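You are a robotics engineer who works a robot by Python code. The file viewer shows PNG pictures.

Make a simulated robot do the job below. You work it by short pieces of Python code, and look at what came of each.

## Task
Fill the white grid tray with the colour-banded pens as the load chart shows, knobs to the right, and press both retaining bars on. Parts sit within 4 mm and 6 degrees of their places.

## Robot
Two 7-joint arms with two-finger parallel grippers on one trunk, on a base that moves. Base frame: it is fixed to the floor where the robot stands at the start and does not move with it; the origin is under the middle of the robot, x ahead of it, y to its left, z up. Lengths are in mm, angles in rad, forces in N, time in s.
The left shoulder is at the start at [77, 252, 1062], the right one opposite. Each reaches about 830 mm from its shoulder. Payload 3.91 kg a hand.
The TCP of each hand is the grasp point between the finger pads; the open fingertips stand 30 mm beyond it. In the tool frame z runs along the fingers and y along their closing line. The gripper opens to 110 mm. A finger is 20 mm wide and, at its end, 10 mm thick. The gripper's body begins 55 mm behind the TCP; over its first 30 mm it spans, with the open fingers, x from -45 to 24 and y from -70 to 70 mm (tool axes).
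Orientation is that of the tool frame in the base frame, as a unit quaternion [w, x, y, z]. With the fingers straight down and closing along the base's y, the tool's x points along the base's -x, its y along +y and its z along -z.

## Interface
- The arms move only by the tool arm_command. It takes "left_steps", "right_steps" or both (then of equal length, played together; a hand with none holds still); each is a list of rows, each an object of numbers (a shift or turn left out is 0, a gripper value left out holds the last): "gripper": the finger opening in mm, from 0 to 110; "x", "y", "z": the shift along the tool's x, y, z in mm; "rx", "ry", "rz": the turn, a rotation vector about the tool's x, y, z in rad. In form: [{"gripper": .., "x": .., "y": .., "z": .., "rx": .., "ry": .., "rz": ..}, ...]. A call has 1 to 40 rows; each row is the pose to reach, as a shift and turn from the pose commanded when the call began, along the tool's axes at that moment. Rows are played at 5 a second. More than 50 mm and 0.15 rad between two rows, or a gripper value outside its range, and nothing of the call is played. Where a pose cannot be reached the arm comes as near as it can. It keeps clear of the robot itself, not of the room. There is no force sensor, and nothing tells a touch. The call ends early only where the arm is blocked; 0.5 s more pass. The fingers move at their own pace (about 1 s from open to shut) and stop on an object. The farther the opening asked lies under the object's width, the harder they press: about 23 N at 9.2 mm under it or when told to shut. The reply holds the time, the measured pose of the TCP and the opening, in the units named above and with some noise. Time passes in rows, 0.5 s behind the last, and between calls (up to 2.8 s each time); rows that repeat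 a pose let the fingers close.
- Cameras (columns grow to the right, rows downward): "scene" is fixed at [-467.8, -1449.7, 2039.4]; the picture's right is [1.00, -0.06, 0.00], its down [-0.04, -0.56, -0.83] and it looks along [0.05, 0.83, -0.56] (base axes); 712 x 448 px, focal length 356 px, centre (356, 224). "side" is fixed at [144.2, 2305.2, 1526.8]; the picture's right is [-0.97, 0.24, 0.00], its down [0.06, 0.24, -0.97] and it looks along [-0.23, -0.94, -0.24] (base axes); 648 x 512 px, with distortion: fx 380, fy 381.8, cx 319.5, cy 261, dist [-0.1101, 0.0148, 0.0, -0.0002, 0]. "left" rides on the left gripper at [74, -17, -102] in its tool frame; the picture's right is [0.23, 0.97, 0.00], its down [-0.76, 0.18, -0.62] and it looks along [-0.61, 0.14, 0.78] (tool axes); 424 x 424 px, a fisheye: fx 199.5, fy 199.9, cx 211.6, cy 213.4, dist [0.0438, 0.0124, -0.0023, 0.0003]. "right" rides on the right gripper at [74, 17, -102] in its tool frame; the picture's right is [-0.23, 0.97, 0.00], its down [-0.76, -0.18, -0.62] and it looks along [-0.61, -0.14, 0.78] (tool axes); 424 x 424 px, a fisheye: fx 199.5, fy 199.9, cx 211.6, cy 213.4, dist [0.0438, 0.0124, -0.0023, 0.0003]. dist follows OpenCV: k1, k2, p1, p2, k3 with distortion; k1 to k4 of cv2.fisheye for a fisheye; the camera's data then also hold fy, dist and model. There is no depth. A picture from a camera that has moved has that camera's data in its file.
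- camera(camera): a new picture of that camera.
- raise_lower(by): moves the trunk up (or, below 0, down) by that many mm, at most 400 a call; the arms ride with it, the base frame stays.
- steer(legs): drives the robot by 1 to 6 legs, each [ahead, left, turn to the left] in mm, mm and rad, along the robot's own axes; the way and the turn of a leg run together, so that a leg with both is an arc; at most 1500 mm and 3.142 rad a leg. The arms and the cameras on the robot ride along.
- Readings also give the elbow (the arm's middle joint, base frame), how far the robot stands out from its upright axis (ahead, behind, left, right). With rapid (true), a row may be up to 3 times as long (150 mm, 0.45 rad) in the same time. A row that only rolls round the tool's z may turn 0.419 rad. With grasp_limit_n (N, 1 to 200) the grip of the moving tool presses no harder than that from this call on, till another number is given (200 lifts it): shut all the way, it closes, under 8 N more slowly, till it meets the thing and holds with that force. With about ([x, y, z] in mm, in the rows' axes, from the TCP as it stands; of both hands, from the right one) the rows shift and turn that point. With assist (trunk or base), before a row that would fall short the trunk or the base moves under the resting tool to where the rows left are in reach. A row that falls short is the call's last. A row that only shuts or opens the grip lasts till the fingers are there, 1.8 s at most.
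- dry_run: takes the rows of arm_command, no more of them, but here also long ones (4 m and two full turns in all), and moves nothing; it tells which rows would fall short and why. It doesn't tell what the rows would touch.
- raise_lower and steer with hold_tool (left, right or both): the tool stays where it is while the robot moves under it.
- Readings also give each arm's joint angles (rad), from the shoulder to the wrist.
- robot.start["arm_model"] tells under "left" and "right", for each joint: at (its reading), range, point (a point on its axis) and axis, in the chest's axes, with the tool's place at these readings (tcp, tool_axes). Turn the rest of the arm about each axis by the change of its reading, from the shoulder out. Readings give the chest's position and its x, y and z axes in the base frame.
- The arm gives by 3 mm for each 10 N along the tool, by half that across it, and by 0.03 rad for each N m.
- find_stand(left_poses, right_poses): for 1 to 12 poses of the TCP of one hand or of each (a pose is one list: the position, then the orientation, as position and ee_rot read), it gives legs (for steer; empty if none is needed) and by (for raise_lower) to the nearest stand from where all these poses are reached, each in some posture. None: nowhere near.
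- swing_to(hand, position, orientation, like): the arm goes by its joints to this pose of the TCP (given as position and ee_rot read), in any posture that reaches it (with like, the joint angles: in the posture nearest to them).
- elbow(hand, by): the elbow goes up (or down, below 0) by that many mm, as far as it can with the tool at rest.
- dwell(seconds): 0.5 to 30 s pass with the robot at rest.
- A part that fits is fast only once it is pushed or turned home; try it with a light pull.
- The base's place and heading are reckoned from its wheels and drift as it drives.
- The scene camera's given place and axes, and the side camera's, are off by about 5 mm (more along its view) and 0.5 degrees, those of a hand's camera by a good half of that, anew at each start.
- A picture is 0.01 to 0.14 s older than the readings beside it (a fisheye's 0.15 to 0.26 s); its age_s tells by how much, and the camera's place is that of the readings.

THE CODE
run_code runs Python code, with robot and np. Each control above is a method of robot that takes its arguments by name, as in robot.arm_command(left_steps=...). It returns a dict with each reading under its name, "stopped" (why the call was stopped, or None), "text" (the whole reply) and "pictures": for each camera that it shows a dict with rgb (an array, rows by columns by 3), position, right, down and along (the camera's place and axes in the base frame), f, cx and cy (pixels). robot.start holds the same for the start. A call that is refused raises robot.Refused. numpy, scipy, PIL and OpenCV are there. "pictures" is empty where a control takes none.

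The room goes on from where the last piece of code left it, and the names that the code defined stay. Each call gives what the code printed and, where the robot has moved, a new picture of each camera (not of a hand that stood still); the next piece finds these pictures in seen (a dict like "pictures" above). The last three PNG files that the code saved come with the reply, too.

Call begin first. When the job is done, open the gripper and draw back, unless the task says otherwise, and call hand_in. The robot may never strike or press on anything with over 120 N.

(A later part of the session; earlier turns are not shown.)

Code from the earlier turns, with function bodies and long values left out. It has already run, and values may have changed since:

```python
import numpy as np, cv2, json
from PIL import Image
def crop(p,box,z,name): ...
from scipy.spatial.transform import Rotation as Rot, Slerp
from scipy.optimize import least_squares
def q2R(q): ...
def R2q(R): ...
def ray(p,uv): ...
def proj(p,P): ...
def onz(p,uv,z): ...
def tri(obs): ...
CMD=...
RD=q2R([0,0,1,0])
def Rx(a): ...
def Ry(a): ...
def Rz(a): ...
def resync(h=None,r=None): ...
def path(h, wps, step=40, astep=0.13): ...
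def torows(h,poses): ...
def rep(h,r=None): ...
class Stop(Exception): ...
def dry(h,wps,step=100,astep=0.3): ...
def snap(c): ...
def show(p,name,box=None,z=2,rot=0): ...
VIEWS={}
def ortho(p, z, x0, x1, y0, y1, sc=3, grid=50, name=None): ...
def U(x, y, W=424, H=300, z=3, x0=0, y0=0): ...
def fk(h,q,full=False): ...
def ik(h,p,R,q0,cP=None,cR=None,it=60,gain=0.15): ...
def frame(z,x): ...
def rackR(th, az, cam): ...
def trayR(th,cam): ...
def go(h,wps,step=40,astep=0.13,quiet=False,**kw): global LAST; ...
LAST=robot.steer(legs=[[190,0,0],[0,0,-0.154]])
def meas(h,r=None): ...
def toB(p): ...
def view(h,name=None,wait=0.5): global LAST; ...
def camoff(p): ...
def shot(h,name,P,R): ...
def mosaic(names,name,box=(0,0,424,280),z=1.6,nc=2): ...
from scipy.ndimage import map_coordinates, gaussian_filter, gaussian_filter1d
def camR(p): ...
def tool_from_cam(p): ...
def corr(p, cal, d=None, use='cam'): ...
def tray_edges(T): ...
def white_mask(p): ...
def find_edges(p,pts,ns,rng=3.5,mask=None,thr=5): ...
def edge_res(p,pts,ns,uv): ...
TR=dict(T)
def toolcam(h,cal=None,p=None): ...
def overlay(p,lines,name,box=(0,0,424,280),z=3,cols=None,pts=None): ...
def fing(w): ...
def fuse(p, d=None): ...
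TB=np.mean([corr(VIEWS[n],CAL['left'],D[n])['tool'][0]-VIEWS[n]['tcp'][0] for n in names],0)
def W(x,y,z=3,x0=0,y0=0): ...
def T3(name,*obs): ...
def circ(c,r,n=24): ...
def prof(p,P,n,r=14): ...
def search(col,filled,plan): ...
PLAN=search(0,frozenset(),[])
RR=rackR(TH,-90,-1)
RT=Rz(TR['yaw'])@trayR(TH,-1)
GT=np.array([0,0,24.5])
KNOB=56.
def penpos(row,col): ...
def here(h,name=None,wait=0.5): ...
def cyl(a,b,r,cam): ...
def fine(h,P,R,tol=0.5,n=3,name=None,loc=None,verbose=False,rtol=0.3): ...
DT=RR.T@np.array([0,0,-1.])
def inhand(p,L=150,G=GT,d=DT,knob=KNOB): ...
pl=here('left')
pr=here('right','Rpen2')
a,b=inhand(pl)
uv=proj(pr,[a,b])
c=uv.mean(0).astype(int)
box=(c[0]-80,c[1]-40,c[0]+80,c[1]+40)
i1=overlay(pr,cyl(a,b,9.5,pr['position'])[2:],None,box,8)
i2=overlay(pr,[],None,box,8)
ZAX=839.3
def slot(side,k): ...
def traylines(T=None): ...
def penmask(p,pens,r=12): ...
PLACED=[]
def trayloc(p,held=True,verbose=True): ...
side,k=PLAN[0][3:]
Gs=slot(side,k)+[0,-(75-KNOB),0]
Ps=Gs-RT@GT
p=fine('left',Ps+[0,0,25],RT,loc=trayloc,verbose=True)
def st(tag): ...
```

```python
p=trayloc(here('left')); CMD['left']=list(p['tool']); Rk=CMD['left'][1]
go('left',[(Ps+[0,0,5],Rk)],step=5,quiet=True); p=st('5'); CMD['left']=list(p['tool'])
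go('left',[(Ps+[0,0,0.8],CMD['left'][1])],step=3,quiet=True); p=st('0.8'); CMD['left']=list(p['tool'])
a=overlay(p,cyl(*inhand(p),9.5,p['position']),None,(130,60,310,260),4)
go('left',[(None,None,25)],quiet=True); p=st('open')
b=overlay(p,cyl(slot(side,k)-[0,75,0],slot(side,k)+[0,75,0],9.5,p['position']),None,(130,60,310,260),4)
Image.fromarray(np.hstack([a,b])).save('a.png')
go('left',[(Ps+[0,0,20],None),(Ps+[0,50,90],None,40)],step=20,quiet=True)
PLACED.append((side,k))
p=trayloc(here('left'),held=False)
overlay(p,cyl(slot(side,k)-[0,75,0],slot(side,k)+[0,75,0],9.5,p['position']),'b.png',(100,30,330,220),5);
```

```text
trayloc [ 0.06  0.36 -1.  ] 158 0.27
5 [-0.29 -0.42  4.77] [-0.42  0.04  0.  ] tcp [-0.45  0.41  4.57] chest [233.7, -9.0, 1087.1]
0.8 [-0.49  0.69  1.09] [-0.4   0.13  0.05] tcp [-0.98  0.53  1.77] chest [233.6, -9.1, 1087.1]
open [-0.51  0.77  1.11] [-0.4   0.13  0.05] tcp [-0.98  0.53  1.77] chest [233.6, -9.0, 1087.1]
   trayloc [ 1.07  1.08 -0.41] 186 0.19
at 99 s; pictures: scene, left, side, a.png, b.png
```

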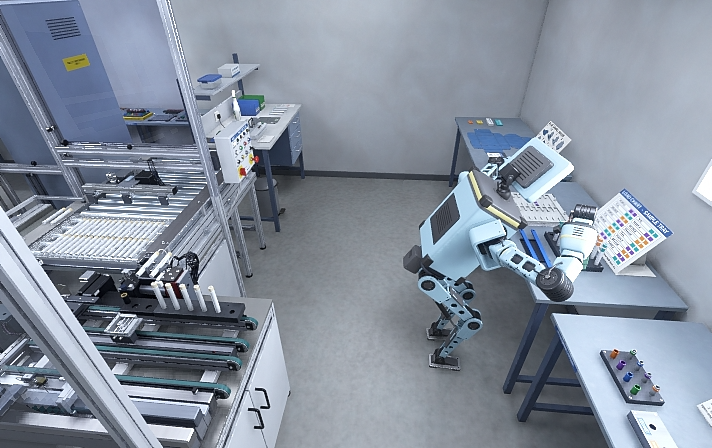

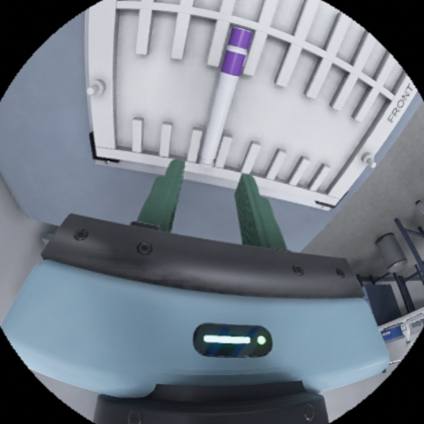

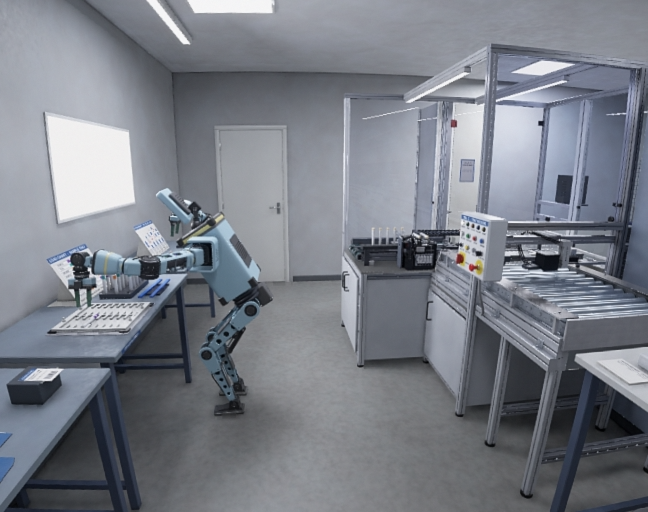

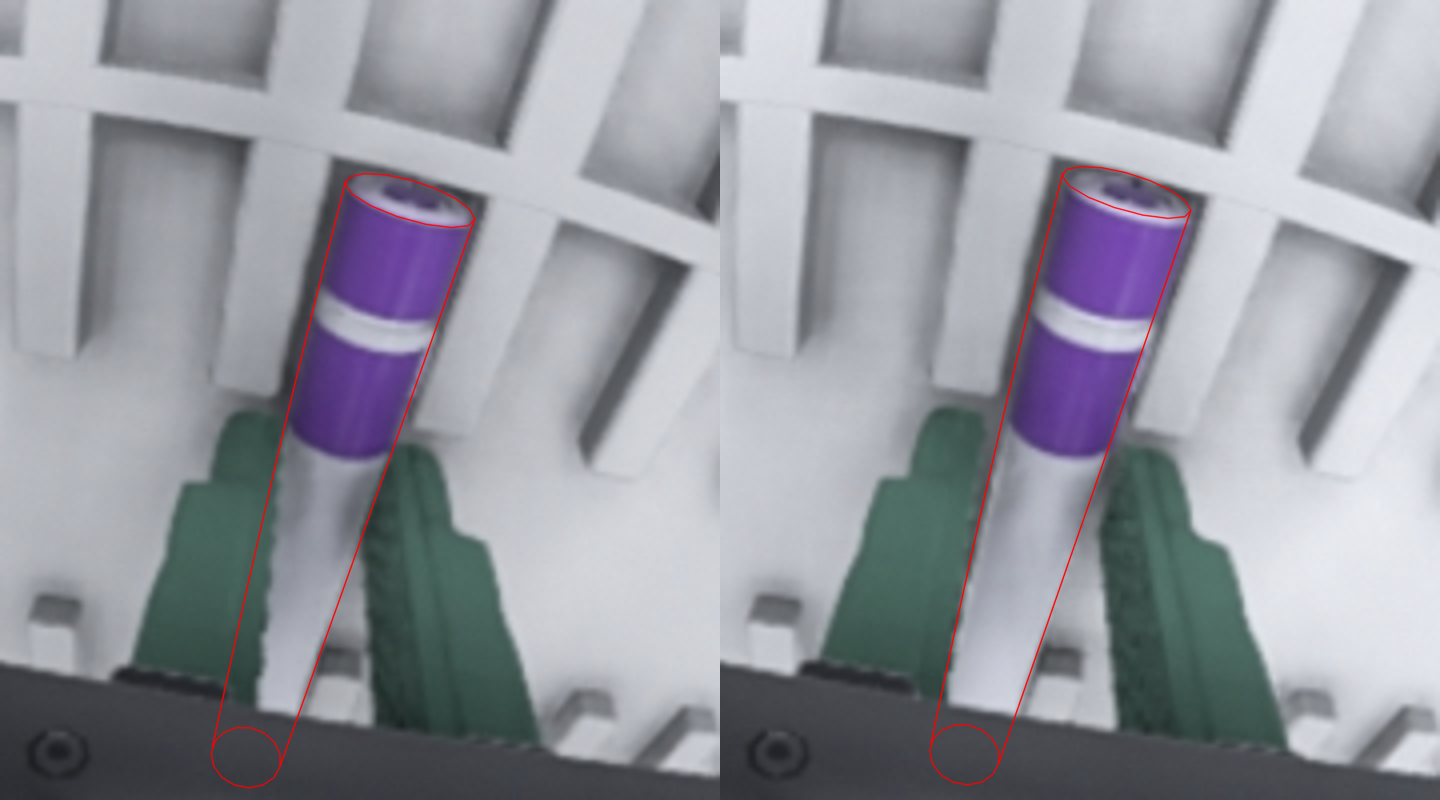

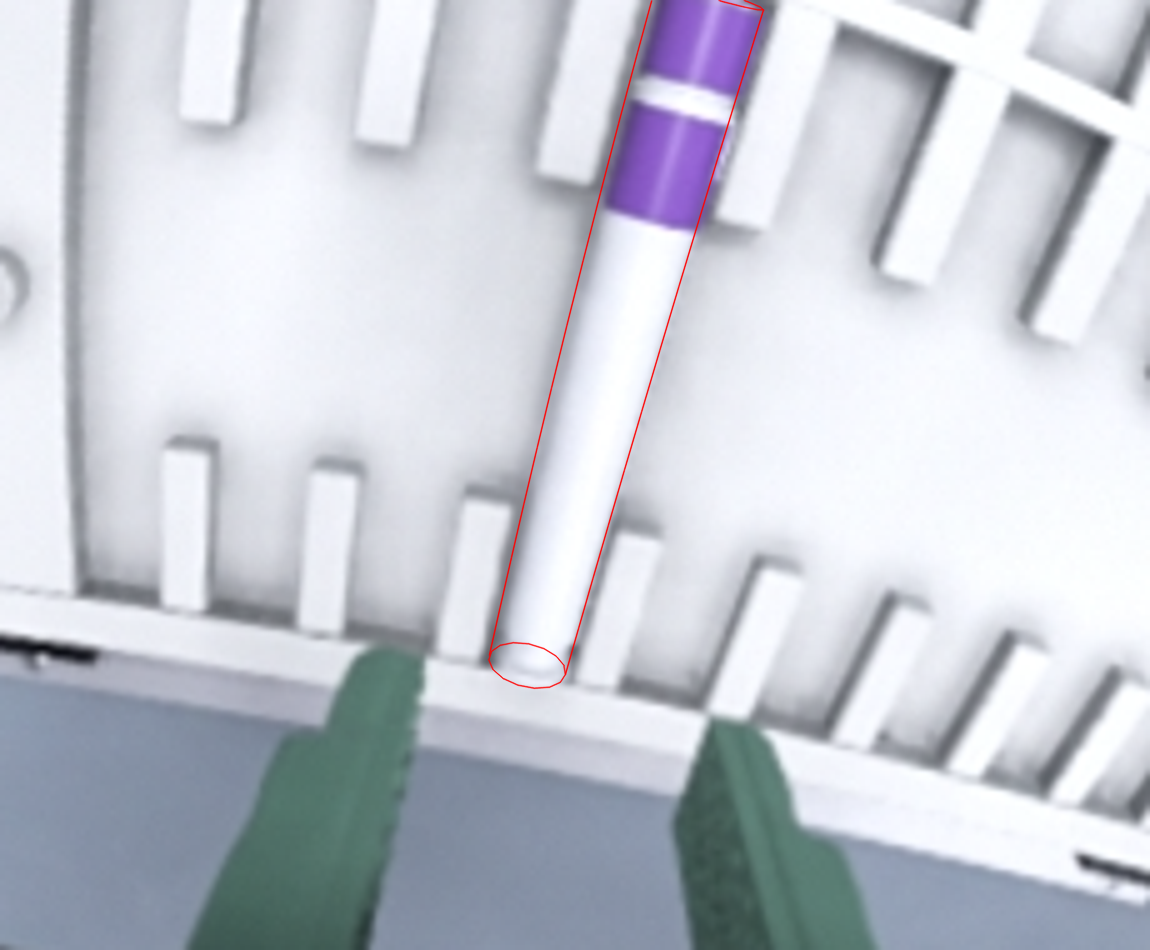

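```python
def band_edges(p,a,d,r=9.3):
    c=p['position']-a; n=c-d*(c@d); hh=np.linalg.norm(n); n/=hh; m=np.cross(d,n)
    im=p['rgb'].astype(float); sat=im.max(2)-im.min(2); ss=np.arange(-6,56,0.1); out=[]
    for ang in np.radians([-36,-18,0,18,36]):
        S=a+ss[:,None]*d+r*(np.cos(ang)*n+np.sin(ang)*m); uv=proj(p,S)
        rgb=np.stack([map_coordinates(im[...,j],[uv[:,1],uv[:,0]],order=3) for j in range(3)],1)
        v=rgb.min(1); g=np.gradient(gaussian_filter1d(v,3))
        e=[]
        for s0,sg in ((0.5,-1),(17.5,1),(22.5,-1),(44,1)):
            w=np.abs(ss-s0)<4.0; e.append(ss[w][(sg*g[w]).argmax()])
        out.append(e)
    return np.median(out,0),c@d,hh-r,np.array(out)
def colour_at(p,P):
    uv=proj(p,P)[0].round().astype(int); c=np.median(p['rgb'][uv[1]-2:uv[1]+3,uv[0]-2:uv[0]+3].reshape(-1,3),0)
    r,g,b=c
    k='O' if r>g>b and r-b>40 else 'T' if g-r>25 else 'P' if b-g>25 and r>g else '?'
    return k,c
tc=toolcam('left',p=VIEWS['G2']); A0=GT-KNOB*DT
for n in ('G0','G1','G2','G3'): print(n,band_edges(toolcam('left',p=VIEWS[n]),A0,DT))
```

```text
G0 (array([ 0.4, 16. , 21.4, 42.2]), np.float64(-35.06608631887907), np.float64(104.84137368541414), array([[ 0.4, 15.8, 21.2, 42.1],
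       [ 0.3, 15.9, 21.3, 42.2],
       [ 0.4, 16. , 21.4, 42.1],
       [ 0.4, 16.1, 21.4, 42.2],
       [ 0.5, 16.4, 21.5, 42.3]]))
G1 (array([-0.2, 15.3, 20.5, 41.1]), np.float64(-35.06608631887907), np.float64(104.84137368541414), array([[-0.2, 15. , 20.4, 41.1],
       [-0.2, 15.2, 20.5, 41.1],
       [-0.2, 15.3, 20.5, 41.1],
       [-0.1, 15.5, 20.6, 41.3],
       [-0. , 15.5, 20.7, 41.2]]))
G2 (array([-0.2, 15.3, 20.5, 41.2]), np.float64(-35.06608631887907), np.float64(104.84137368541414), array([[-0.2, 15.1, 20.4, 40.8],
       [-0.2, 15.1, 20.5, 41.2],
       [-0.2, 15.3, 20.5, 41.1],
       [-0.1, 15.4, 20.7, 41.3],
       [-0.1, 15.5, 20.6, 41.2]]))
G3 (array([-0.2, 15.3, 20.6, 41.2]), np.float64(-35.06608631887907), np.float64(104.84137368541414), array([[-0.2, 15.1, 20.4, 41. ],
       [-0.2, 15.2, 20.5, 41.2],
       [-0.2, 15.3, 20.6, 41.1],
       [-0.1, 15.5, 20.6, 41.3],
       [-0.1, 15.5, 20.7, 41.3]]))
at 99 s; pictures: none, as the robot has not moved
```

```python
REF=np.array([-0.2,15.3,20.55,41.2]); NUP=-(np.array([0,0,1.])-DT*DT[2]); NUP/=np.linalg.norm(NUP)  # from pen towards palm
def pen_offset(p):
    e,sc,hh,allv=band_edges(toolcam('left',p=p),A0,DT)
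    A=np.c_[np.ones(4),(REF-sc)/hh]; x,res,_,_=np.linalg.lstsq(A,e-REF,rcond=None)
    fit=np.abs(A@x-(e-REF)).max()
    return x[0],x[1]-0.6,fit     # along the pen (towards tip), towards palm
def sync(p): CMD[p['hand']]=list(p['tool'])
def nudge(P,R,loc=None,tol=(0.8,0.8,0.8),n=3,rtol=0.6,step=10,h='left',tag=''):
    for i in range(n+1):
        p=here(h)
        if loc: p=loc(p)
        sync(p); e=np.array(P)-p['tool'][0]; er=np.degrees(Rot.from_matrix(R@p['tool'][1].T).as_rotvec())
        if np.abs(e).max()>15: raise Stop('large error %s'%e)
        if (np.all(np.abs(e)<=tol) and np.abs(er).max()<rtol) or i==n: break
        go(h,[(P,R if np.abs(er).max()>=rtol else None)],step=step,quiet=True)
    print('  ',tag,i,'e',e,'er',er,'elbow z',LAST[h+'_elbow'][2])
    return p
HELD={}; SNAPS=[]
def pick(i):
    row,col,c,side,k=PLAN[i]; top=penpos(row,col); Pg=top-[0,0,KNOB]-RR@GT
    print('pick',i,PLAN[i])
    go('left',[([top[0],410,1010],trayR(125,-1),40),([top[0],330,985],RR)],quiet=True)
    if LAST['left_elbow'][2]<975: print('  elbow low',LAST['left_elbow'])
    go('left',[(Pg+[0,70,25],RR)],quiet=True)
    if LAST['left_elbow'][2]<945: raise Stop('elbow low %s'%LAST['left_elbow'])
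    p=here('left'); sync(p)
    go('left',[(Pg+[0,22,0],RR)],step=25,quiet=True)
    p=nudge(Pg+[0,22,0],RR,tol=(2,2,2),tag='pre')
    kk,cc=colour_at(p,top+[0,9,-9]); print('   colour',kk,cc)
    if kk!=c: raise Stop('colour')
    go('left',[(Pg,None)],step=12,quiet=True)
    p=nudge(Pg,RR,tol=(0.9,1.0,1.0),tag='grasp')
    da,dn,fit=pen_offset(p); print('   open offset %.2f %.2f fit %.2f'%(da,dn,fit))
    if fit<0.5 and (dn<-0.5 or dn>2.2) and abs(dn)<5:
        go('left',[(CMD['left'][0]+[0,dn-0.8,0],None)],quiet=True); p=here('left'); sync(p)
        da,dn,fit=pen_offset(p); print('   open offset %.2f %.2f fit %.2f'%(da,dn,fit))
    go('left',[(None,None,0)],quiet=True)
    w=LAST['left_gripper_width']
    if not 16<w<19.5: raise Stop('width %s'%w)
    P=CMD['left'][0]
    go('left',[(P+[0,0,48],None)],step=12,quiet=True)
    p=here('left'); sync(p); da,dn,fit=pen_offset(p); print('   held w %.1f offset %.2f %.2f fit %.2f'%(p['w'],da,dn,fit))
    SNAPS.append(overlay(p,cyl(*inhand(p),9.5,p['position']),None,(140,70,300,250),2))
    if fit>0.6 or abs(da)>3 or abs(dn)>2.5 or not 16<p['w']<19.5: raise Stop('in-hand')
    HELD.update(i=i,da=da,dn=dn)
    go('left',[([top[0],max(P[1]+60,330),1000],RR)],quiet=True)
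tl=lambda p: trayloc(p,verbose=False)
def place(i):
    row,col,c,side,k=PLAN[i]; print('place',i,PLAN[i])
    Gt=GT+HELD['da']*DT+HELD['dn']*NUP
    Ps=slot(side,k)+[0,-(75-KNOB),0]-RT@Gt
    end=k in(0,8)
    lowest=min((Ps+RT@np.array([x,0,30]))[2] for x in(10,-10))
    dz=max(0.6,(TR['z']+1.2-lowest) if end else (829.6+1.2-lowest))
    um=np.clip(Ps[0],600,800)
    go('left',[([um,420,1010],trayR(125,-1)),(Ps+[0,0,90],RT),(Ps+[0,0,32],RT)],quiet=True)
    p=nudge(Ps+[0,0,32],RT,loc=tl,tol=(3,3,3),rtol=0.45,tag='hover')
    da,dn,fit=pen_offset(p)
    if abs(da-HELD['da'])>0.8 or abs(dn-HELD['dn'])>1.5 or not 16<p['w']<19.5: raise Stop('pen moved %.2f %.2f %.2f'%(da,dn,fit))
    z1=max(11.5,dz+3)
    go('left',[(Ps+[0,0,z1],None)],step=10,quiet=True)
    p=nudge(Ps+[0,0,z1],RT,loc=tl,tol=(0.8,0.9,1.5),tag='low')
    go('left',[(Ps+[0,0,dz],None)],step=4,quiet=True)
    p=tl(here('left')); sync(p); e=Ps+[0,0,dz]-p['tool'][0]; d2=pen_offset(p)
    print('   seat dz %.1f'%dz,'e',e,'offset',np.array(d2))
    SNAPS.append(overlay(p,cyl(*inhand(p),9.5,p['position']),None,(140,70,300,250),2))
    if abs(d2[0]-da)>1.2 or abs(d2[1]-dn)>2.5 or e[2]<-2.5: raise Stop('not seated freely')
    if abs(e[0])>1.3 or abs(e[1])>1.5: p=nudge(Ps+[0,0,dz],RT,loc=tl,tol=(1,1.2,1.5),tag='seat')
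    go('left',[(None,None,24)],quiet=True); robot.dwell(seconds=0.5)
    P=CMD['left'][0]
    go('left',[(P+[0,0,28],None)],step=14,quiet=True)
    go('left',[(Ps+[0,25,90],None,40)],quiet=True)
    PLACED.append((side,k)); HELD.clear()
    p=trayloc(here('left'),held=False,verbose=False); sync(p)
    SNAPS.append(overlay(p,cyl(slot(side,k)-[0,75,0],slot(side,k)+[0,75,0],9.5,p['position']),None,(140,20,300,200),2))
def flush(name='a.png',nc=3):
    global SNAPS
    if not SNAPS: return
    S=SNAPS+[np.zeros_like(SNAPS[0])]*((-len(SNAPS))%nc)
    Image.fromarray(np.vstack([np.hstack(S[j:j+nc]) for j in range(0,len(S),nc)])).save(name); SNAPS=[]
try:
    pick(1); place(1)
finally: flush()
```

```text
pick 1 (1, 0, 'O', 'L', 2)
   pre 0 e [ 0.11 -0.11  0.82] er [ 0.1   0.31 -0.31] elbow z 958.7
   colour O [145.  81.  31.]
   grasp 2 e [0.46 0.   0.96] er [ 0.15  0.26 -0.26] elbow z 952.2
   open offset -1.11 0.94 fit 0.04
   held w 17.7 offset -1.04 0.91 fit 0.09
place 1 (1, 0, 'O', 'L', 2)
   hover 0 e [-2.8   0.88  1.47] er [ 0.21 -0.04  0.3 ] elbow z 1068.6
   low 1 e [-0.32 -0.2  -0.  ] er [ 0.16 -0.1   0.27] elbow z 1062.8
   seat dz 0.6 e [-0.36  1.74  0.5 ] offset [-0.66  0.17  0.01]
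   seat 1 e [-0.06 -0.46  0.46] er [ 0.08 -0.03  0.28] elbow z 1056.1
at 124 s; pictures: scene, left, side, a.png
```

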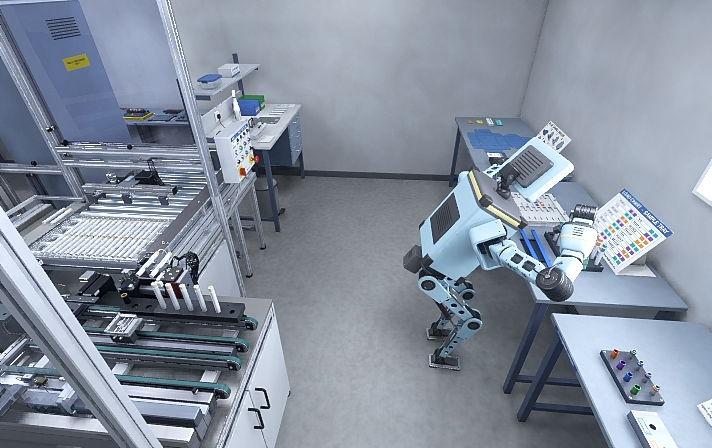

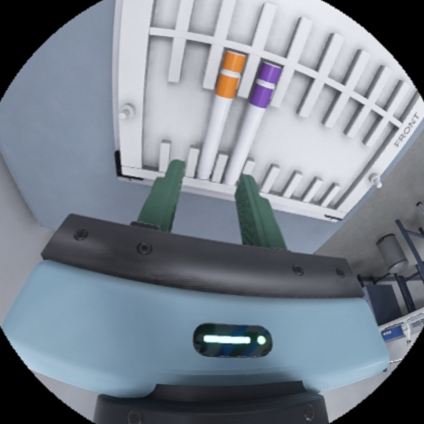

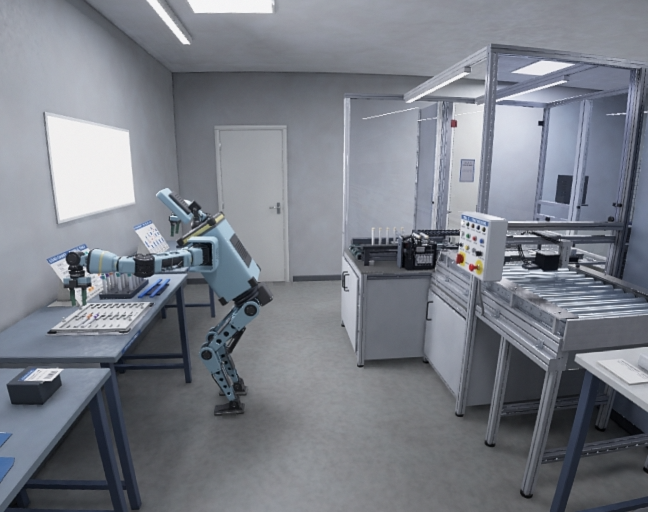

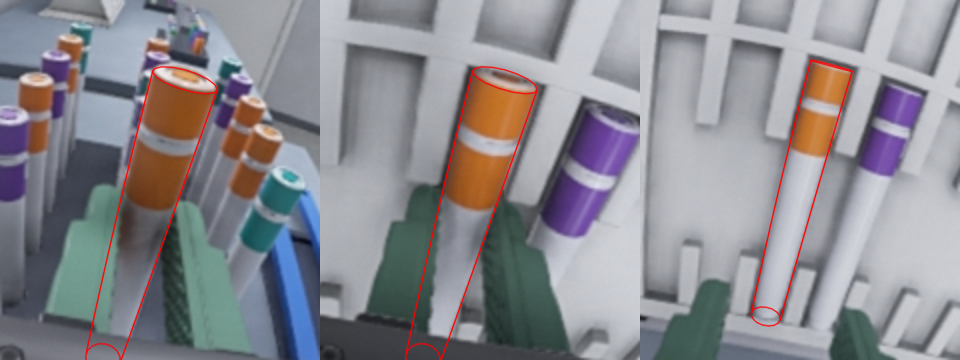

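```python
def elbow_up(zmin,h='left'):
    global LAST
    z=LAST[h+'_elbow'][2]
    if z<zmin-5:
        LAST=robot.elbow(hand=h,by=float(zmin-z)); print('   elbow',z,'->',LAST[h+'_elbow'][2],np.array(LAST[h+'_joint angles']))
def pick(i):
    row,col,c,side,k=PLAN[i]; top=penpos(row,col); Pg=top-[0,0,KNOB]-RR@GT
    print('pick',i,PLAN[i])
    go('left',[([top[0],410,1010],trayR(125,-1),40),([top[0],330,985],RR)],quiet=True)
    elbow_up(1030)
    go('left',[(Pg+[0,70,25],RR)],quiet=True)
    elbow_up(1000)
    if LAST['left_elbow'][2]<950: raise Stop('elbow low %s'%LAST['left_elbow'])
    p=here('left'); sync(p)
    go('left',[(Pg+[0,22,0],RR)],step=25,quiet=True)
    p=nudge(Pg+[0,22,0],RR,tol=(2,2,2),tag='pre')
    kk,cc=colour_at(p,top+[0,9,-9]); print('   colour',kk,cc)
    if kk!=c: raise Stop('colour')
    go('left',[(Pg,None)],step=12,quiet=True)
    p=nudge(Pg,RR,tol=(0.9,1.0,1.0),tag='grasp')
    da,dn,fit=pen_offset(p); print('   open offset %.2f %.2f fit %.2f'%(da,dn,fit))
    if fit<0.5 and (dn<-0.5 or dn>2.2) and abs(dn)<5:
        go('left',[(CMD['left'][0]+[0,dn-0.8,0],None)],quiet=True); p=here('left'); sync(p)
        da,dn,fit=pen_offset(p); print('   open offset %.2f %.2f fit %.2f'%(da,dn,fit))
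    go('left',[(None,None,0)],quiet=True)
    w=LAST['left_gripper_width']
    if not 16<w<19.5: raise Stop('width %s'%w)
    P=CMD['left'][0]
    go('left',[(P+[0,0,48],None)],step=12,quiet=True)
    p=here('left'); sync(p); da,dn,fit=pen_offset(p); print('   held w %.1f offset %.2f %.2f fit %.2f'%(p['w'],da,dn,fit))
    SNAPS.append(overlay(p,cyl(*inhand(p),9.5,p['position']),None,(140,70,300,250),2))
    if fit>0.6 or abs(da)>3 or abs(dn)>2.5 or not 16<p['w']<19.5: raise Stop('in-hand')
    HELD.update(i=i,da=da,dn=dn)
    go('left',[([top[0],max(P[1]+60,330),1000],RR)],quiet=True)
try:
    pick(2); place(2)
finally: flush()
```

```text
pick 2 (2, 0, 'T', 'L', 1)
   elbow 1004.6 -> 1024.9 [ 1.89  0.69 -1.18  0.67 -0.48  1.63 -1.57]
   pre 0 e [ 1.31 -0.65 -0.95] er [ 0.34 -0.11 -0.06] elbow z 986.5
   colour T [ 28. 101. 105.]
   grasp 1 e [0.04 0.01 0.75] er [ 0.39 -0.05 -0.04] elbow z 985.1
   open offset -0.40 0.68 fit 0.07
   held w 17.6 offset -0.31 0.94 fit 0.04
place 2 (2, 0, 'T', 'L', 1)
   hover 0 e [-2.15 -0.55  1.43] er [ 0.02 -0.38  0.06] elbow z 1094.8
   low 1 e [-0.03  0.74 -0.19] er [-0.01 -0.31  0.16] elbow z 1086.3
   seat dz 0.6 e [ 0.83 -0.94 -0.57] offset [0.13 0.24 0.13]
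at 148 s; pictures: scene, left, side, a.png
```

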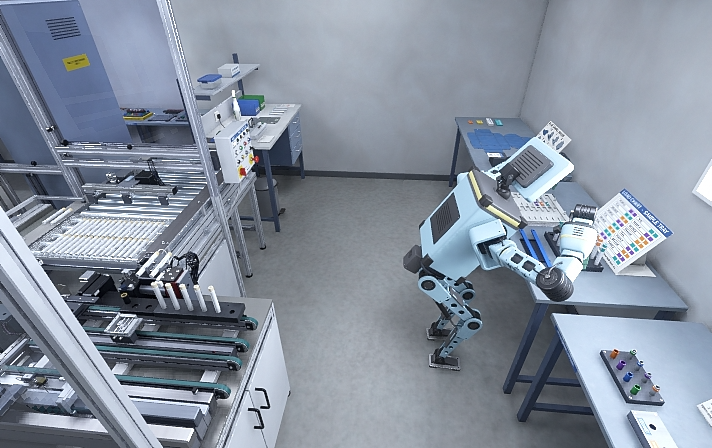

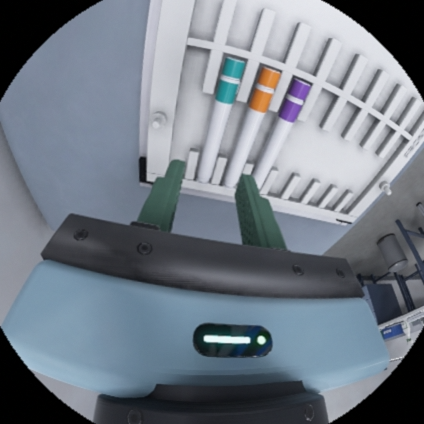

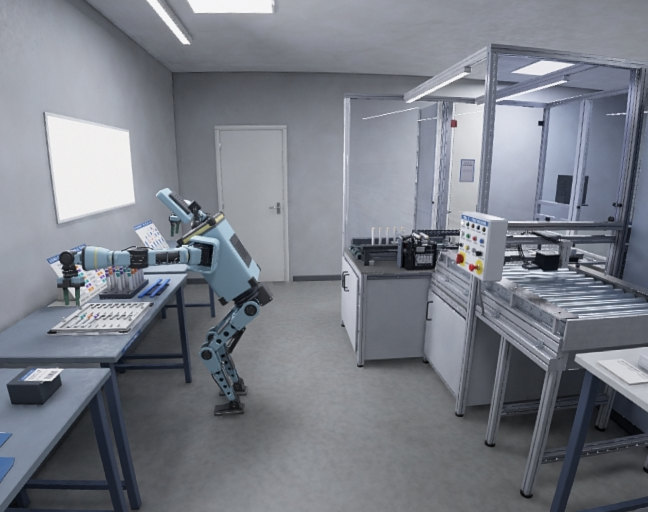

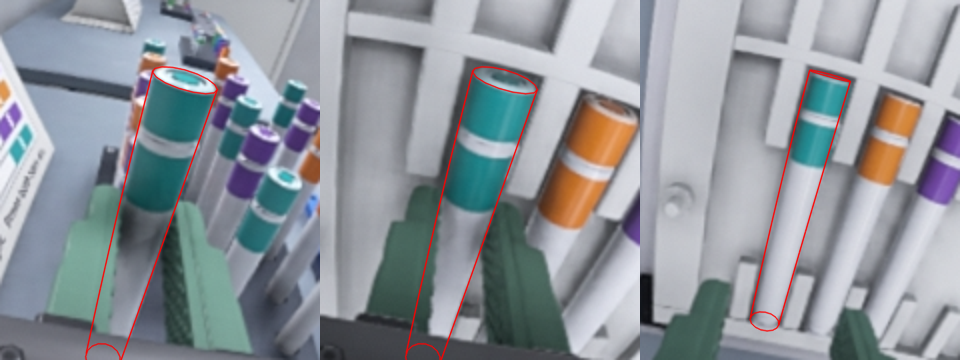

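```python
try:
    for i in (3,4): pick(i); place(i)
    pick(5)
    Ps=slot('L',0)+[0,-(75-KNOB),0]-RT@GT
    dry('left',[([800,420,1010],trayR(125,-1)),(Ps+[0,0,90],RT),(Ps+[0,0,5],RT),(Ps+[0,25,90],RT)],step=40,astep=0.13)
finally: flush()
```

```text
pick 3 (0, 1, 'T', 'L', 4)
   pre 0 e [ 0.19  0.44 -0.75] er [-0.15  0.18  0.23] elbow z 1015.4
   colour T [21. 87. 91.]
   grasp 3 e [1.77 0.43 0.41] er [-0.08  0.13  0.14] elbow z 1011.6
   open offset -0.68 -0.13 fit 0.08
   held w 17.6 offset -2.45 1.17 fit 0.14
place 3 (0, 1, 'T', 'L', 4)
   hover 0 e [-0.63  1.61  2.4 ] er [-0.22 -0.06  0.09] elbow z 1080.5
   low 0 e [-0.   -0.42 -0.68] er [-0.18 -0.14  0.09] elbow z 1078.0
   seat dz 0.6 e [ 0.18 -0.52 -1.17] offset [-2.21  0.75  0.16]
pick 4 (1, 1, 'T', 'R', 4)
   elbow 1009.5 -> 1029.5 [ 1.8   0.98 -1.25  1.18 -0.35  1.4  -1.55]
   pre 1 e [ 0.49 -0.58 -0.42] er [ 0.22 -0.09 -0.19] elbow z 995.2
   colour T [ 28. 102. 107.]
   grasp 1 e [-0.47  0.44  0.16] er [ 0.1  -0.23 -0.13] elbow z 991.2
   open offset -0.06 0.71 fit 0.06
   held w 17.4 offset -1.15 0.63 fit 0.06
place 4 (1, 1, 'T', 'R', 4)
   hover 0 e [ 0.66  1.21 -1.79] er [-0.17  0.15  0.07] elbow z 1089.2
   low 1 e [0.3  0.67 0.14] er [-0.2   0.15  0.09] elbow z 1078.7
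   seat dz 0.6 e [-0.6  -0.35 -0.11] offset [-0.7  -0.05  0.07]
pick 5 (2, 1, 'P', 'L', 0)
   elbow 1020.6 -> 1029.0 [ 1.89  0.7  -1.22  0.67 -0.44  1.63 -1.6 ]
   pre 1 e [-0.51  0.14  0.36] er [ 0.21  0.16 -0.  ] elbow z 985.9
   colour P [ 78.  51. 120.]
   grasp 1 e [ 0.78 -0.14  0.18] er [ 0.16  0.12 -0.02] elbow z 986.1
   open offset -0.10 0.68 fit 0.07
   held w 17.4 offset -0.29 0.41 fit 0.10
left hand would fall short: row 20 (row 20: the arm is stretched; short by 11.0 mm and 0.0 rad; no clear posture reaches the last pose from here; it does with the base 100.0 mm ahead and 0.0 to the left; it does with the tool turned by [-0.087, -0.506, -0.087] rad about the base axes; with assist the robot looks for a place from which the rows are in reach)
at 212 s; pictures: scene, left, side, a.png
```

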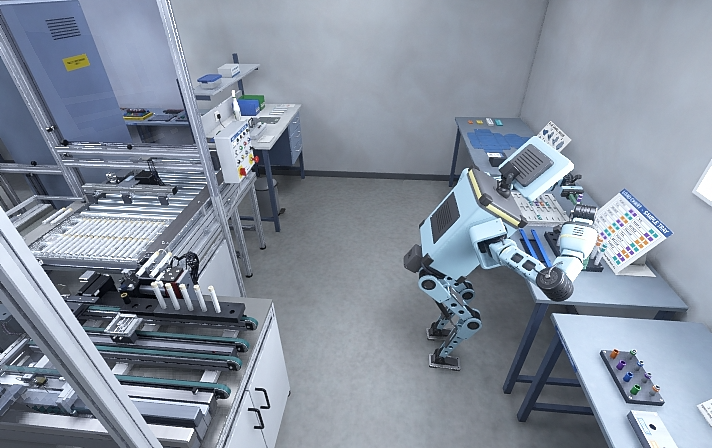

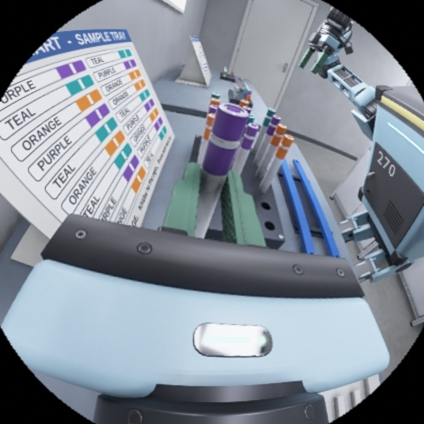

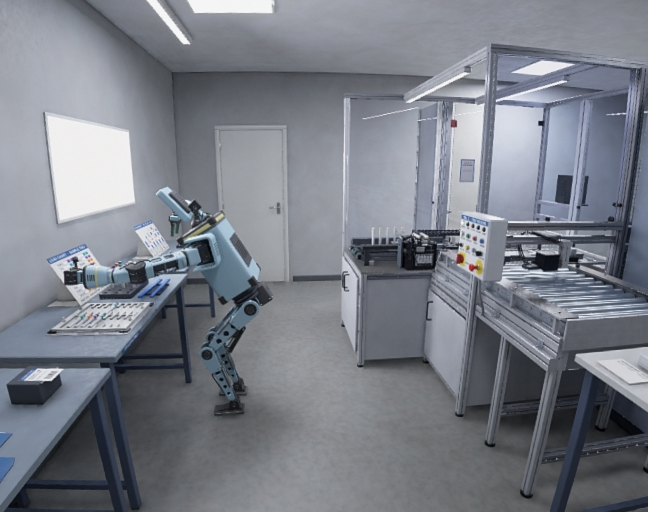

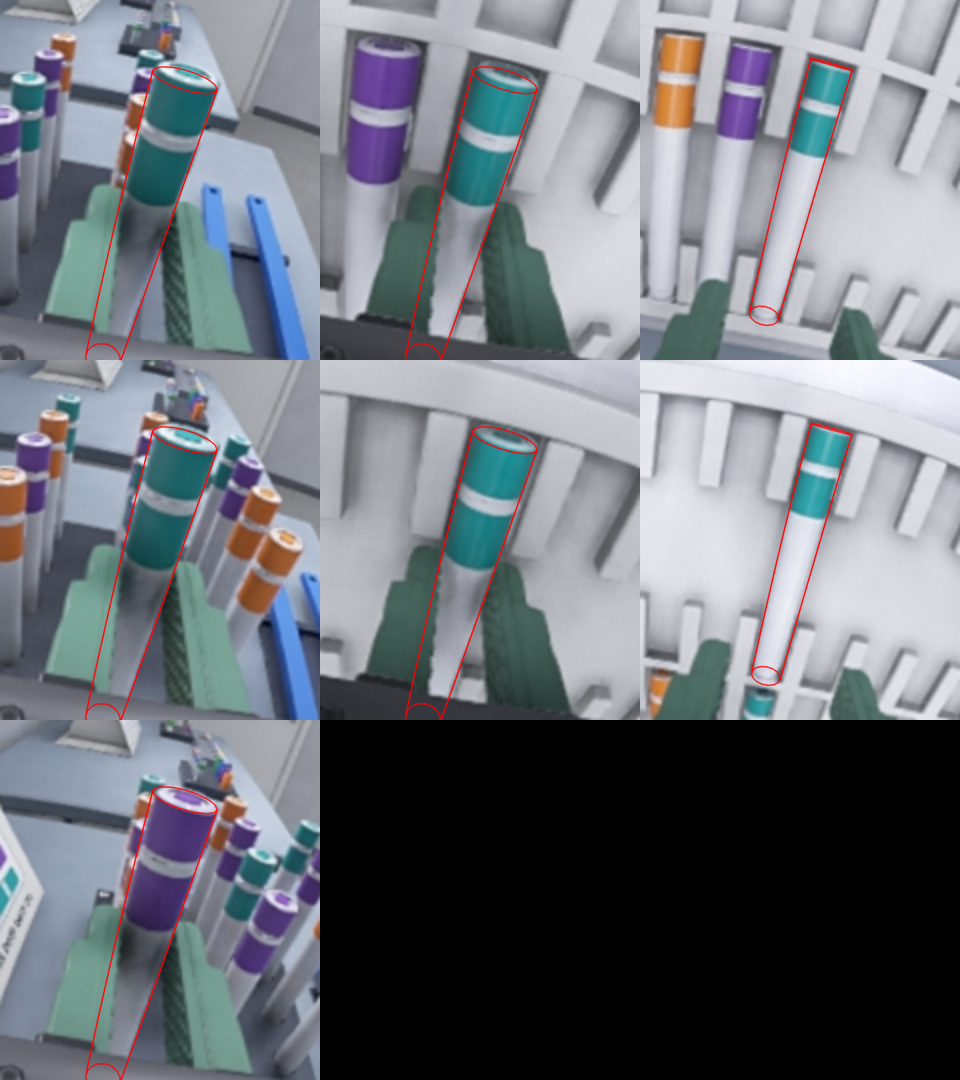

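```python
def place(i,alpha=None,check=False):
    row,col,c,side,k=PLAN[i]; print('place',i,PLAN[i])
    if alpha is None: alpha={0:14,8:-12}.get(k,0)
    R=Ry(-alpha)@RT
    Gt=GT+HELD['da']*DT+HELD['dn']*NUP
    S=slot(side,k); Ps=S+[0,-(75-KNOB),0]-R@Gt
    F=np.array([Ps+R@np.array([x,sg*y,30]) for x in(10,-10) for sg in(1,-1) for y in np.arange(8.7,22.1,0.7)])
    rim=np.abs(F[:,0]-TR['u'])>TR['L']-1.5
    dz=max(0.6,np.max(np.where(rim,TR['z'],829.6)+1.1-F[:,2]))
    um=np.clip(Ps[0],600,790)
    w=[([um,420,1010],trayR(125,-1)),(Ps+[0,0,85],R),(Ps+[0,0,32],R)]
    if check:
        r=dry('left',w+[(Ps,R),(Ps+[0,0,85],R)],step=45,astep=0.14); print('dz',dz)
        if 'every row' not in r['text']: raise Stop('reach')
    go('left',w,quiet=True)
    p=nudge(Ps+[0,0,32],R,loc=tl,tol=(3,3,3),rtol=0.45,tag='hover')
    da,dn,fit=pen_offset(p)
    if abs(da-HELD['da'])>0.9 or abs(dn-HELD['dn'])>1.6 or not 16<p['w']<19.5: raise Stop('pen moved %.2f %.2f %.2f'%(da,dn,fit))
    z1=max(11.5,dz+3)
    go('left',[(Ps+[0,0,z1],None)],step=10,quiet=True)
    p=nudge(Ps+[0,0,z1],R,loc=tl,tol=(0.8,0.9,1.5),tag='low')
    go('left',[(Ps+[0,0,dz],None)],step=4,quiet=True)
    p=tl(here('left')); sync(p); e=Ps+[0,0,dz]-p['tool'][0]; d2=pen_offset(p)
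    print('   seat dz %.1f'%dz,'e',e,'offset',np.array(d2),'q',np.array(p['q']))
    SNAPS.append(overlay(p,cyl(*inhand(p),9.5,p['position']),None,(140,70,300,250),2))
    if abs(d2[0]-da)>1.2 or abs(d2[1]-dn)>2.5 or e[2]<-2.5: raise Stop('not seated freely')
    if abs(e[0])>1.3 or abs(e[1])>1.3: p=nudge(Ps+[0,0,dz],R,loc=tl,tol=(1,1.2,1.5),tag='seat')
    go('left',[(None,None,24)],quiet=True); robot.dwell(seconds=0.5)
    P=CMD['left'][0]
    go('left',[(P-28*(Ry(-alpha)@np.array([0,0,-1.])),None)],step=14,quiet=True)
    go('left',[(np.r_[np.clip(Ps[0],580,785),Ps[1]+15,Ps[2]+90],RT,40)],quiet=True)
    PLACED.append((side,k)); HELD.clear()
    p=trayloc(here('left'),held=False,verbose=False); sync(p)
    c=proj(p,S)[0].astype(int); x0=int(np.clip(c[0]-80,0,264))
    SNAPS.append(overlay(p,cyl(S-[0,75,0],S+[0,75,0],9.5,p['position']),None,(x0,30,x0+160,210),2))
print(LAST['chest position'],LAST['trunk travel left (down, up)'])
try: place(5,check=True)
finally: flush()
```

```text
[232.5, -9.0, 1093.8] [-346.0, 168.0]
place 5 (2, 1, 'P', 'L', 0)
every row is in reach
dz 6.338341837869052
   hover 0 e [-0.82 -0.13  1.92] er [ 0.4  -0.24  0.01] elbow z 1096.0
   low 1 e [-0.47 -0.13 -1.19] er [ 0.39 -0.17 -0.04] elbow z 1087.3
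   seat dz 6.3 e [-0.38  0.6  -0.35] offset [ 0.02 -0.03  0.13] q [ 2.13  0.94 -1.74  0.99 -1.66  1.22 -1.47]
at 223 s; pictures: scene, left, side, a.png
```

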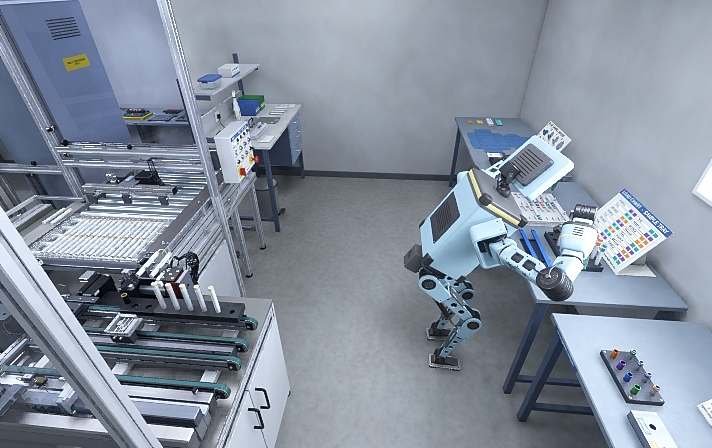

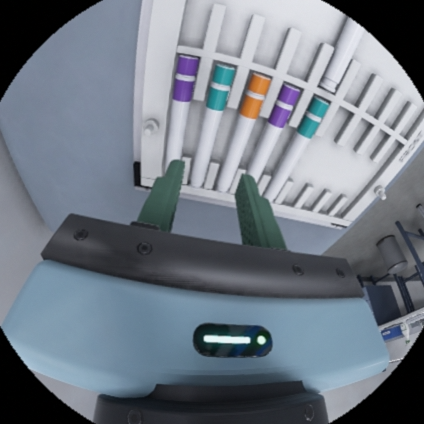

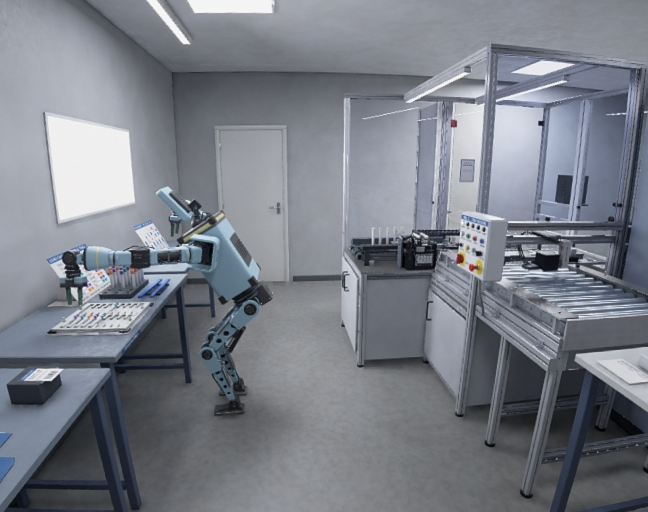

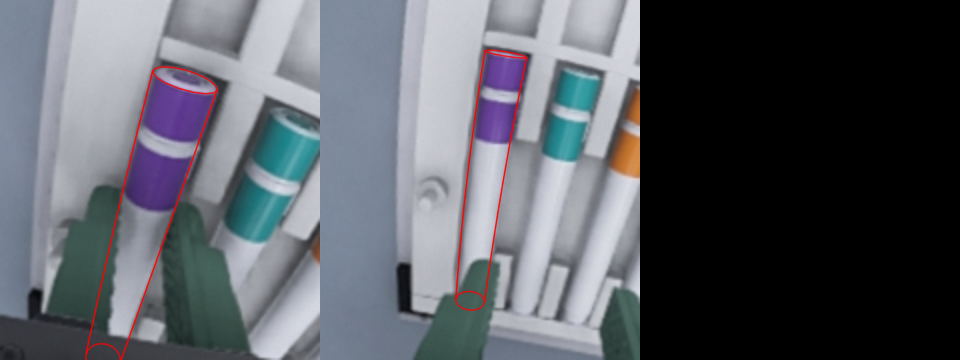

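```python
try:
    for i in (6,7,8): pick(i); place(i)
finally: flush()
print(LAST['chest position'])
```

```text
pick 6 (0, 2, 'O', 'L', 5)
   pre 1 e [-0.05 -0.55  0.13] er [ 0.48 -0.19  0.04] elbow z 1011.7
   colour O [142.  80.  34.]
   grasp 3 e [0.12 0.54 0.38] er [ 0.49 -0.22 -0.07] elbow z 1010.5
   open offset -0.76 0.89 fit 0.04
   held w 17.5 offset -0.81 0.94 fit 0.04
place 6 (0, 2, 'O', 'L', 5)
   hover 1 e [ 0.23 -0.33  0.71] er [-0.15  0.22  0.03] elbow z 1080.4
   low 0 e [ 0.45 -0.59  0.35] er [-0.06  0.33 -0.05] elbow z 1079.9
   seat dz 0.6 e [-0.6  -2.04 -0.11] offset [-0.52  0.47  0.1 ] q [ 2.01  1.35 -1.56  1.6  -1.76  1.53 -1.31]
   seat 3 e [-0.66 -0.07 -0.05] er [-0.02  0.21  0.07] elbow z 1077.6
pick 7 (1, 2, 'P', 'R', 5)
   elbow 1007.1 -> 1030.7 [ 1.78  0.98 -1.26  1.17 -0.35  1.39 -1.57]
   pre 0 e [ 0.67 -0.72  0.1 ] er [-0.13  0.14  0.19] elbow z 992.6
   colour P [ 77.  51. 119.]
   grasp 3 e [-1.11 -0.24  0.17] er [-0.08  0.08  0.03] elbow z 987.8
   open offset 0.17 -0.08 fit 0.11
   held w 17.4 offset 0.36 -0.36 fit 0.06
place 7 (1, 2, 'P', 'R', 5)
   hover 0 e [-0.79 -2.03  1.63] er [ 0.17 -0.02  0.19] elbow z 1078.9
   low 0 e [-0.34  0.49 -0.99] er [ 0.16 -0.11  0.12] elbow z 1070.0
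   seat dz 0.6 e [ 0.52  1.54 -1.47] offset [ 0.65 -0.82  0.05] q [ 2.03  1.16 -1.56  1.91 -1.75  1.64 -0.83]
   seat 1 e [-0.44 -0.09  0.23] er [ 0.14 -0.09  0.14] elbow z 1068.5
pick 8 (2, 2, 'O', 'R', 3)
   elbow 1019.8 -> 1030.5 [ 1.88  0.67 -1.18  0.62 -0.48  1.65 -1.59]
   pre 1 e [-0.64  0.69 -1.66] er [-0.16  0.1   0.02] elbow z 982.3
   colour O [147.  82.  35.]
   grasp 3 e [ 0.98 -0.04 -0.42] er [-0.06  0.1  -0.1 ] elbow z 979.2
   open offset 0.36 0.18 fit 0.08
   held w 17.6 offset 0.38 -0.34 fit 0.13
place 8 (2, 2, 'O', 'R', 3)
   hover 0 e [-1.92 -1.    2.78] er [ 0.16 -0.17  0.29] elbow z 1091.8
   low 0 e [ 0.47  0.31 -1.48] er [ 0.24 -0.1   0.22] elbow z 1082.7
   seat dz 0.6 e [0.89 0.46 0.45] offset [ 0.67 -0.81  0.09] q [ 2.07  0.99 -1.63  1.61 -1.73  1.58 -0.95]
[231.6, -9.1, 1098.8]
at 308 s; pictures: scene, left, side, a.png
```

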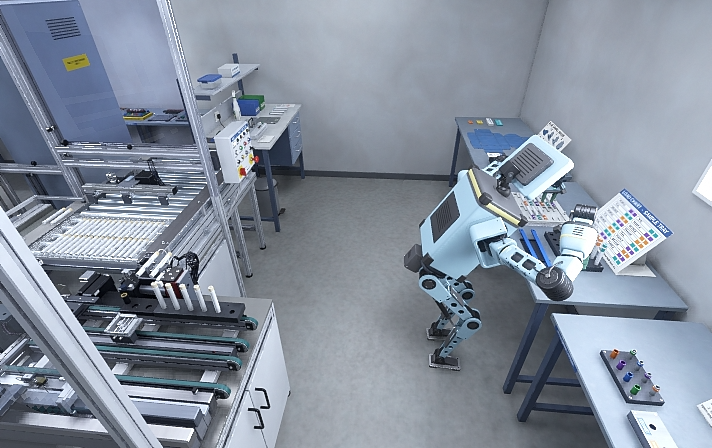

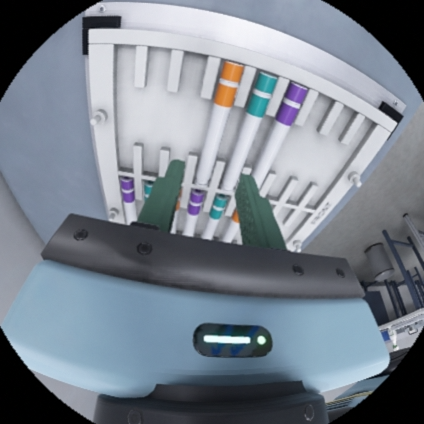

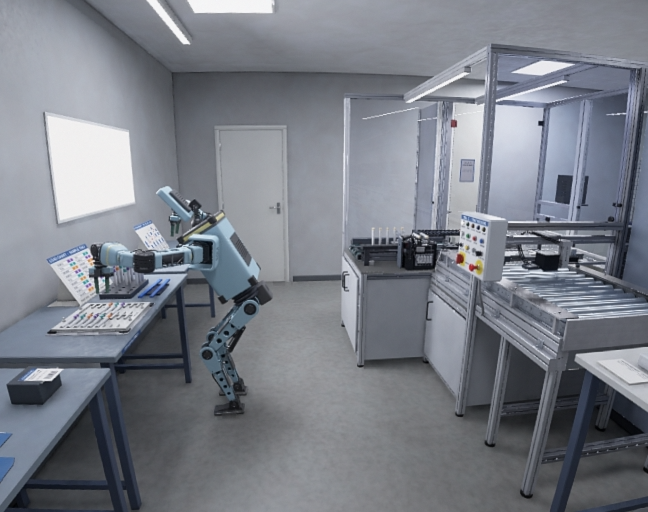

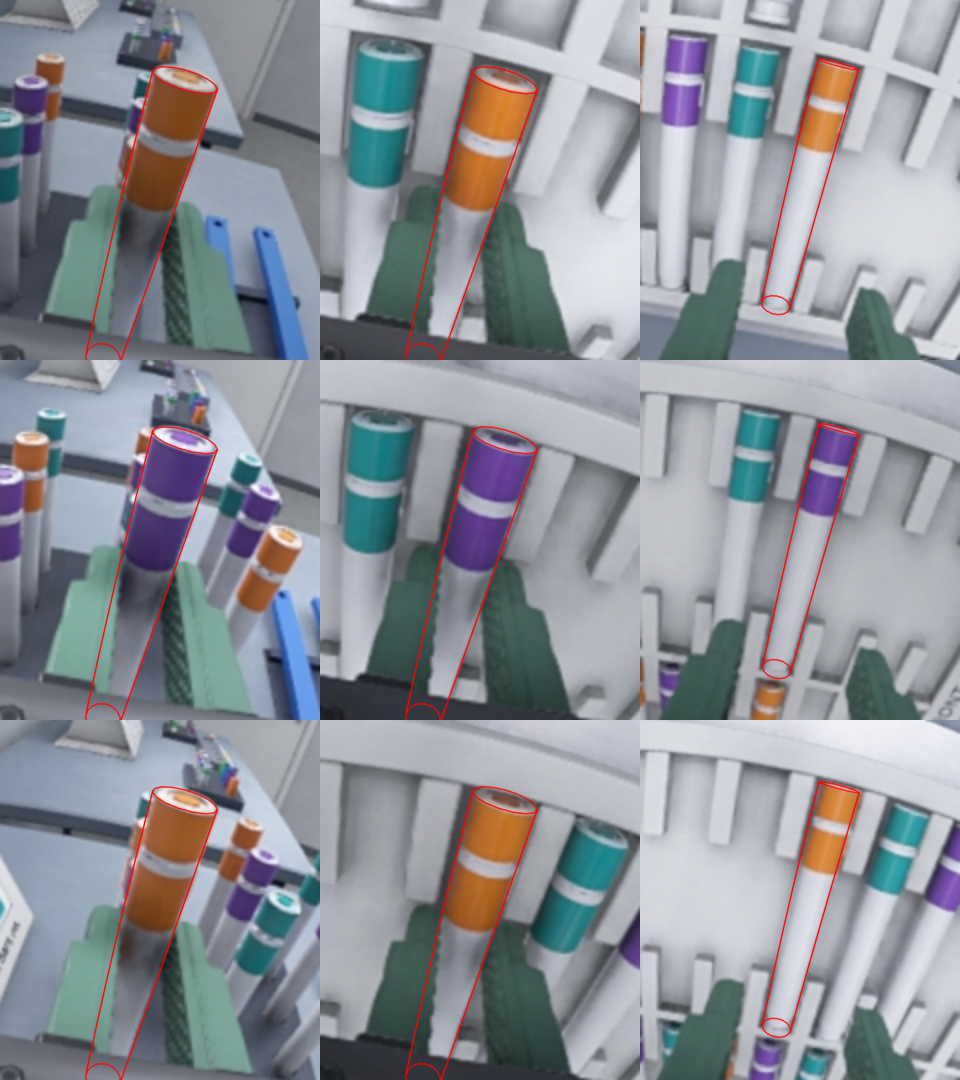

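```python
try:
    for i in (9,10,11): pick(i); place(i,check=(i==11))
finally: flush()
print(LAST['chest position'])
```

```text
pick 9 (0, 3, 'O', 'R', 2)
   pre 1 e [-1.08 -0.47 -0.22] er [-0.08  0.2  -0.1 ] elbow z 992.2
   colour O [163.  92.  36.]
   grasp 0 e [0.68 0.48 0.33] er [-0.14  0.15 -0.08] elbow z 989.1
   open offset 0.25 0.63 fit 0.06
   held w 17.5 offset 0.30 0.40 fit 0.03
place 9 (0, 3, 'O', 'R', 2)
   hover 0 e [ 2.17  1.48 -0.65] er [ 0.31 -0.22  0.06] elbow z 1096.4
   low 1 e [-0.17  0.08  0.59] er [ 0.29 -0.29  0.13] elbow z 1085.0
   seat dz 0.6 e [-0.71 -0.7  -0.41] offset [0.49 0.21 0.08] q [ 2.16  0.89 -1.76  1.44 -1.66  1.52 -1.02]
pick 10 (1, 3, 'T', 'L', 6)
   pre 2 e [-0.51  0.74  0.16] er [-0.3   0.14 -0.13] elbow z 986.4
   colour T [ 27. 100. 105.]
   grasp 3 e [ 0.18 -1.24  0.07] er [-0.24  0.19 -0.09] elbow z 987.5
   open offset 0.79 -0.89 fit 0.12
   open offset -0.30 1.40 fit 0.09
   held w 17.3 offset -0.15 1.17 fit 0.06
place 10 (1, 3, 'T', 'L', 6)
   hover 0 e [2.25 0.38 2.71] er [ 0.13 -0.33  0.08] elbow z 1078.2
   low 1 e [-0.78  0.11  0.06] er [ 0.13 -0.4   0.16] elbow z 1077.0
   seat dz 0.6 e [ 0.04 -0.47 -0.49] offset [0.01 0.95 0.12] q [ 1.84  1.44 -1.39  1.73 -1.78  1.55 -1.28]
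pick 11 (2, 3, 'P', 'L', 7)
   elbow 1009.2 -> 1027.5 [ 1.84  0.67 -1.11  0.63 -0.53  1.65 -1.58]
   elbow 991.1 -> 998.1 [ 1.77  0.57 -1.23  1.01 -0.5   1.18 -1.52]
   pre 0 e [-0.38 -0.65  0.64] er [ 0.06 -0.01  0.05] elbow z 983.5
   colour P [ 75.  49. 116.]
   grasp 0 e [-0.42  0.92  0.56] er [ 0.03 -0.02  0.06] elbow z 980.8
   open offset -0.69 1.14 fit 0.12
   held w 17.4 offset -0.86 0.89 fit 0.04
place 11 (2, 3, 'P', 'L', 7)
every row is in reach
dz 0.6
   hover 0 e [0.49 2.11 0.01] er [ 0.23 -0.14  0.09] elbow z 1085.2
   low 1 e [-0.63 -0.44 -0.6 ] er [ 0.2  -0.09  0.07] elbow z 1083.7
   seat dz 0.6 e [-0.03  1.36  0.01] offset [-0.66  0.71  0.06] q [ 1.74  1.54 -1.31  1.85 -1.77  1.52 -1.25]
   seat 1 e [ 0.07  0.21 -0.01] er [ 0.28 -0.17  0.03] elbow z 1082.9
[231.5, -8.9, 1098.0]
at 389 s; pictures: scene, left, side, a.png
```

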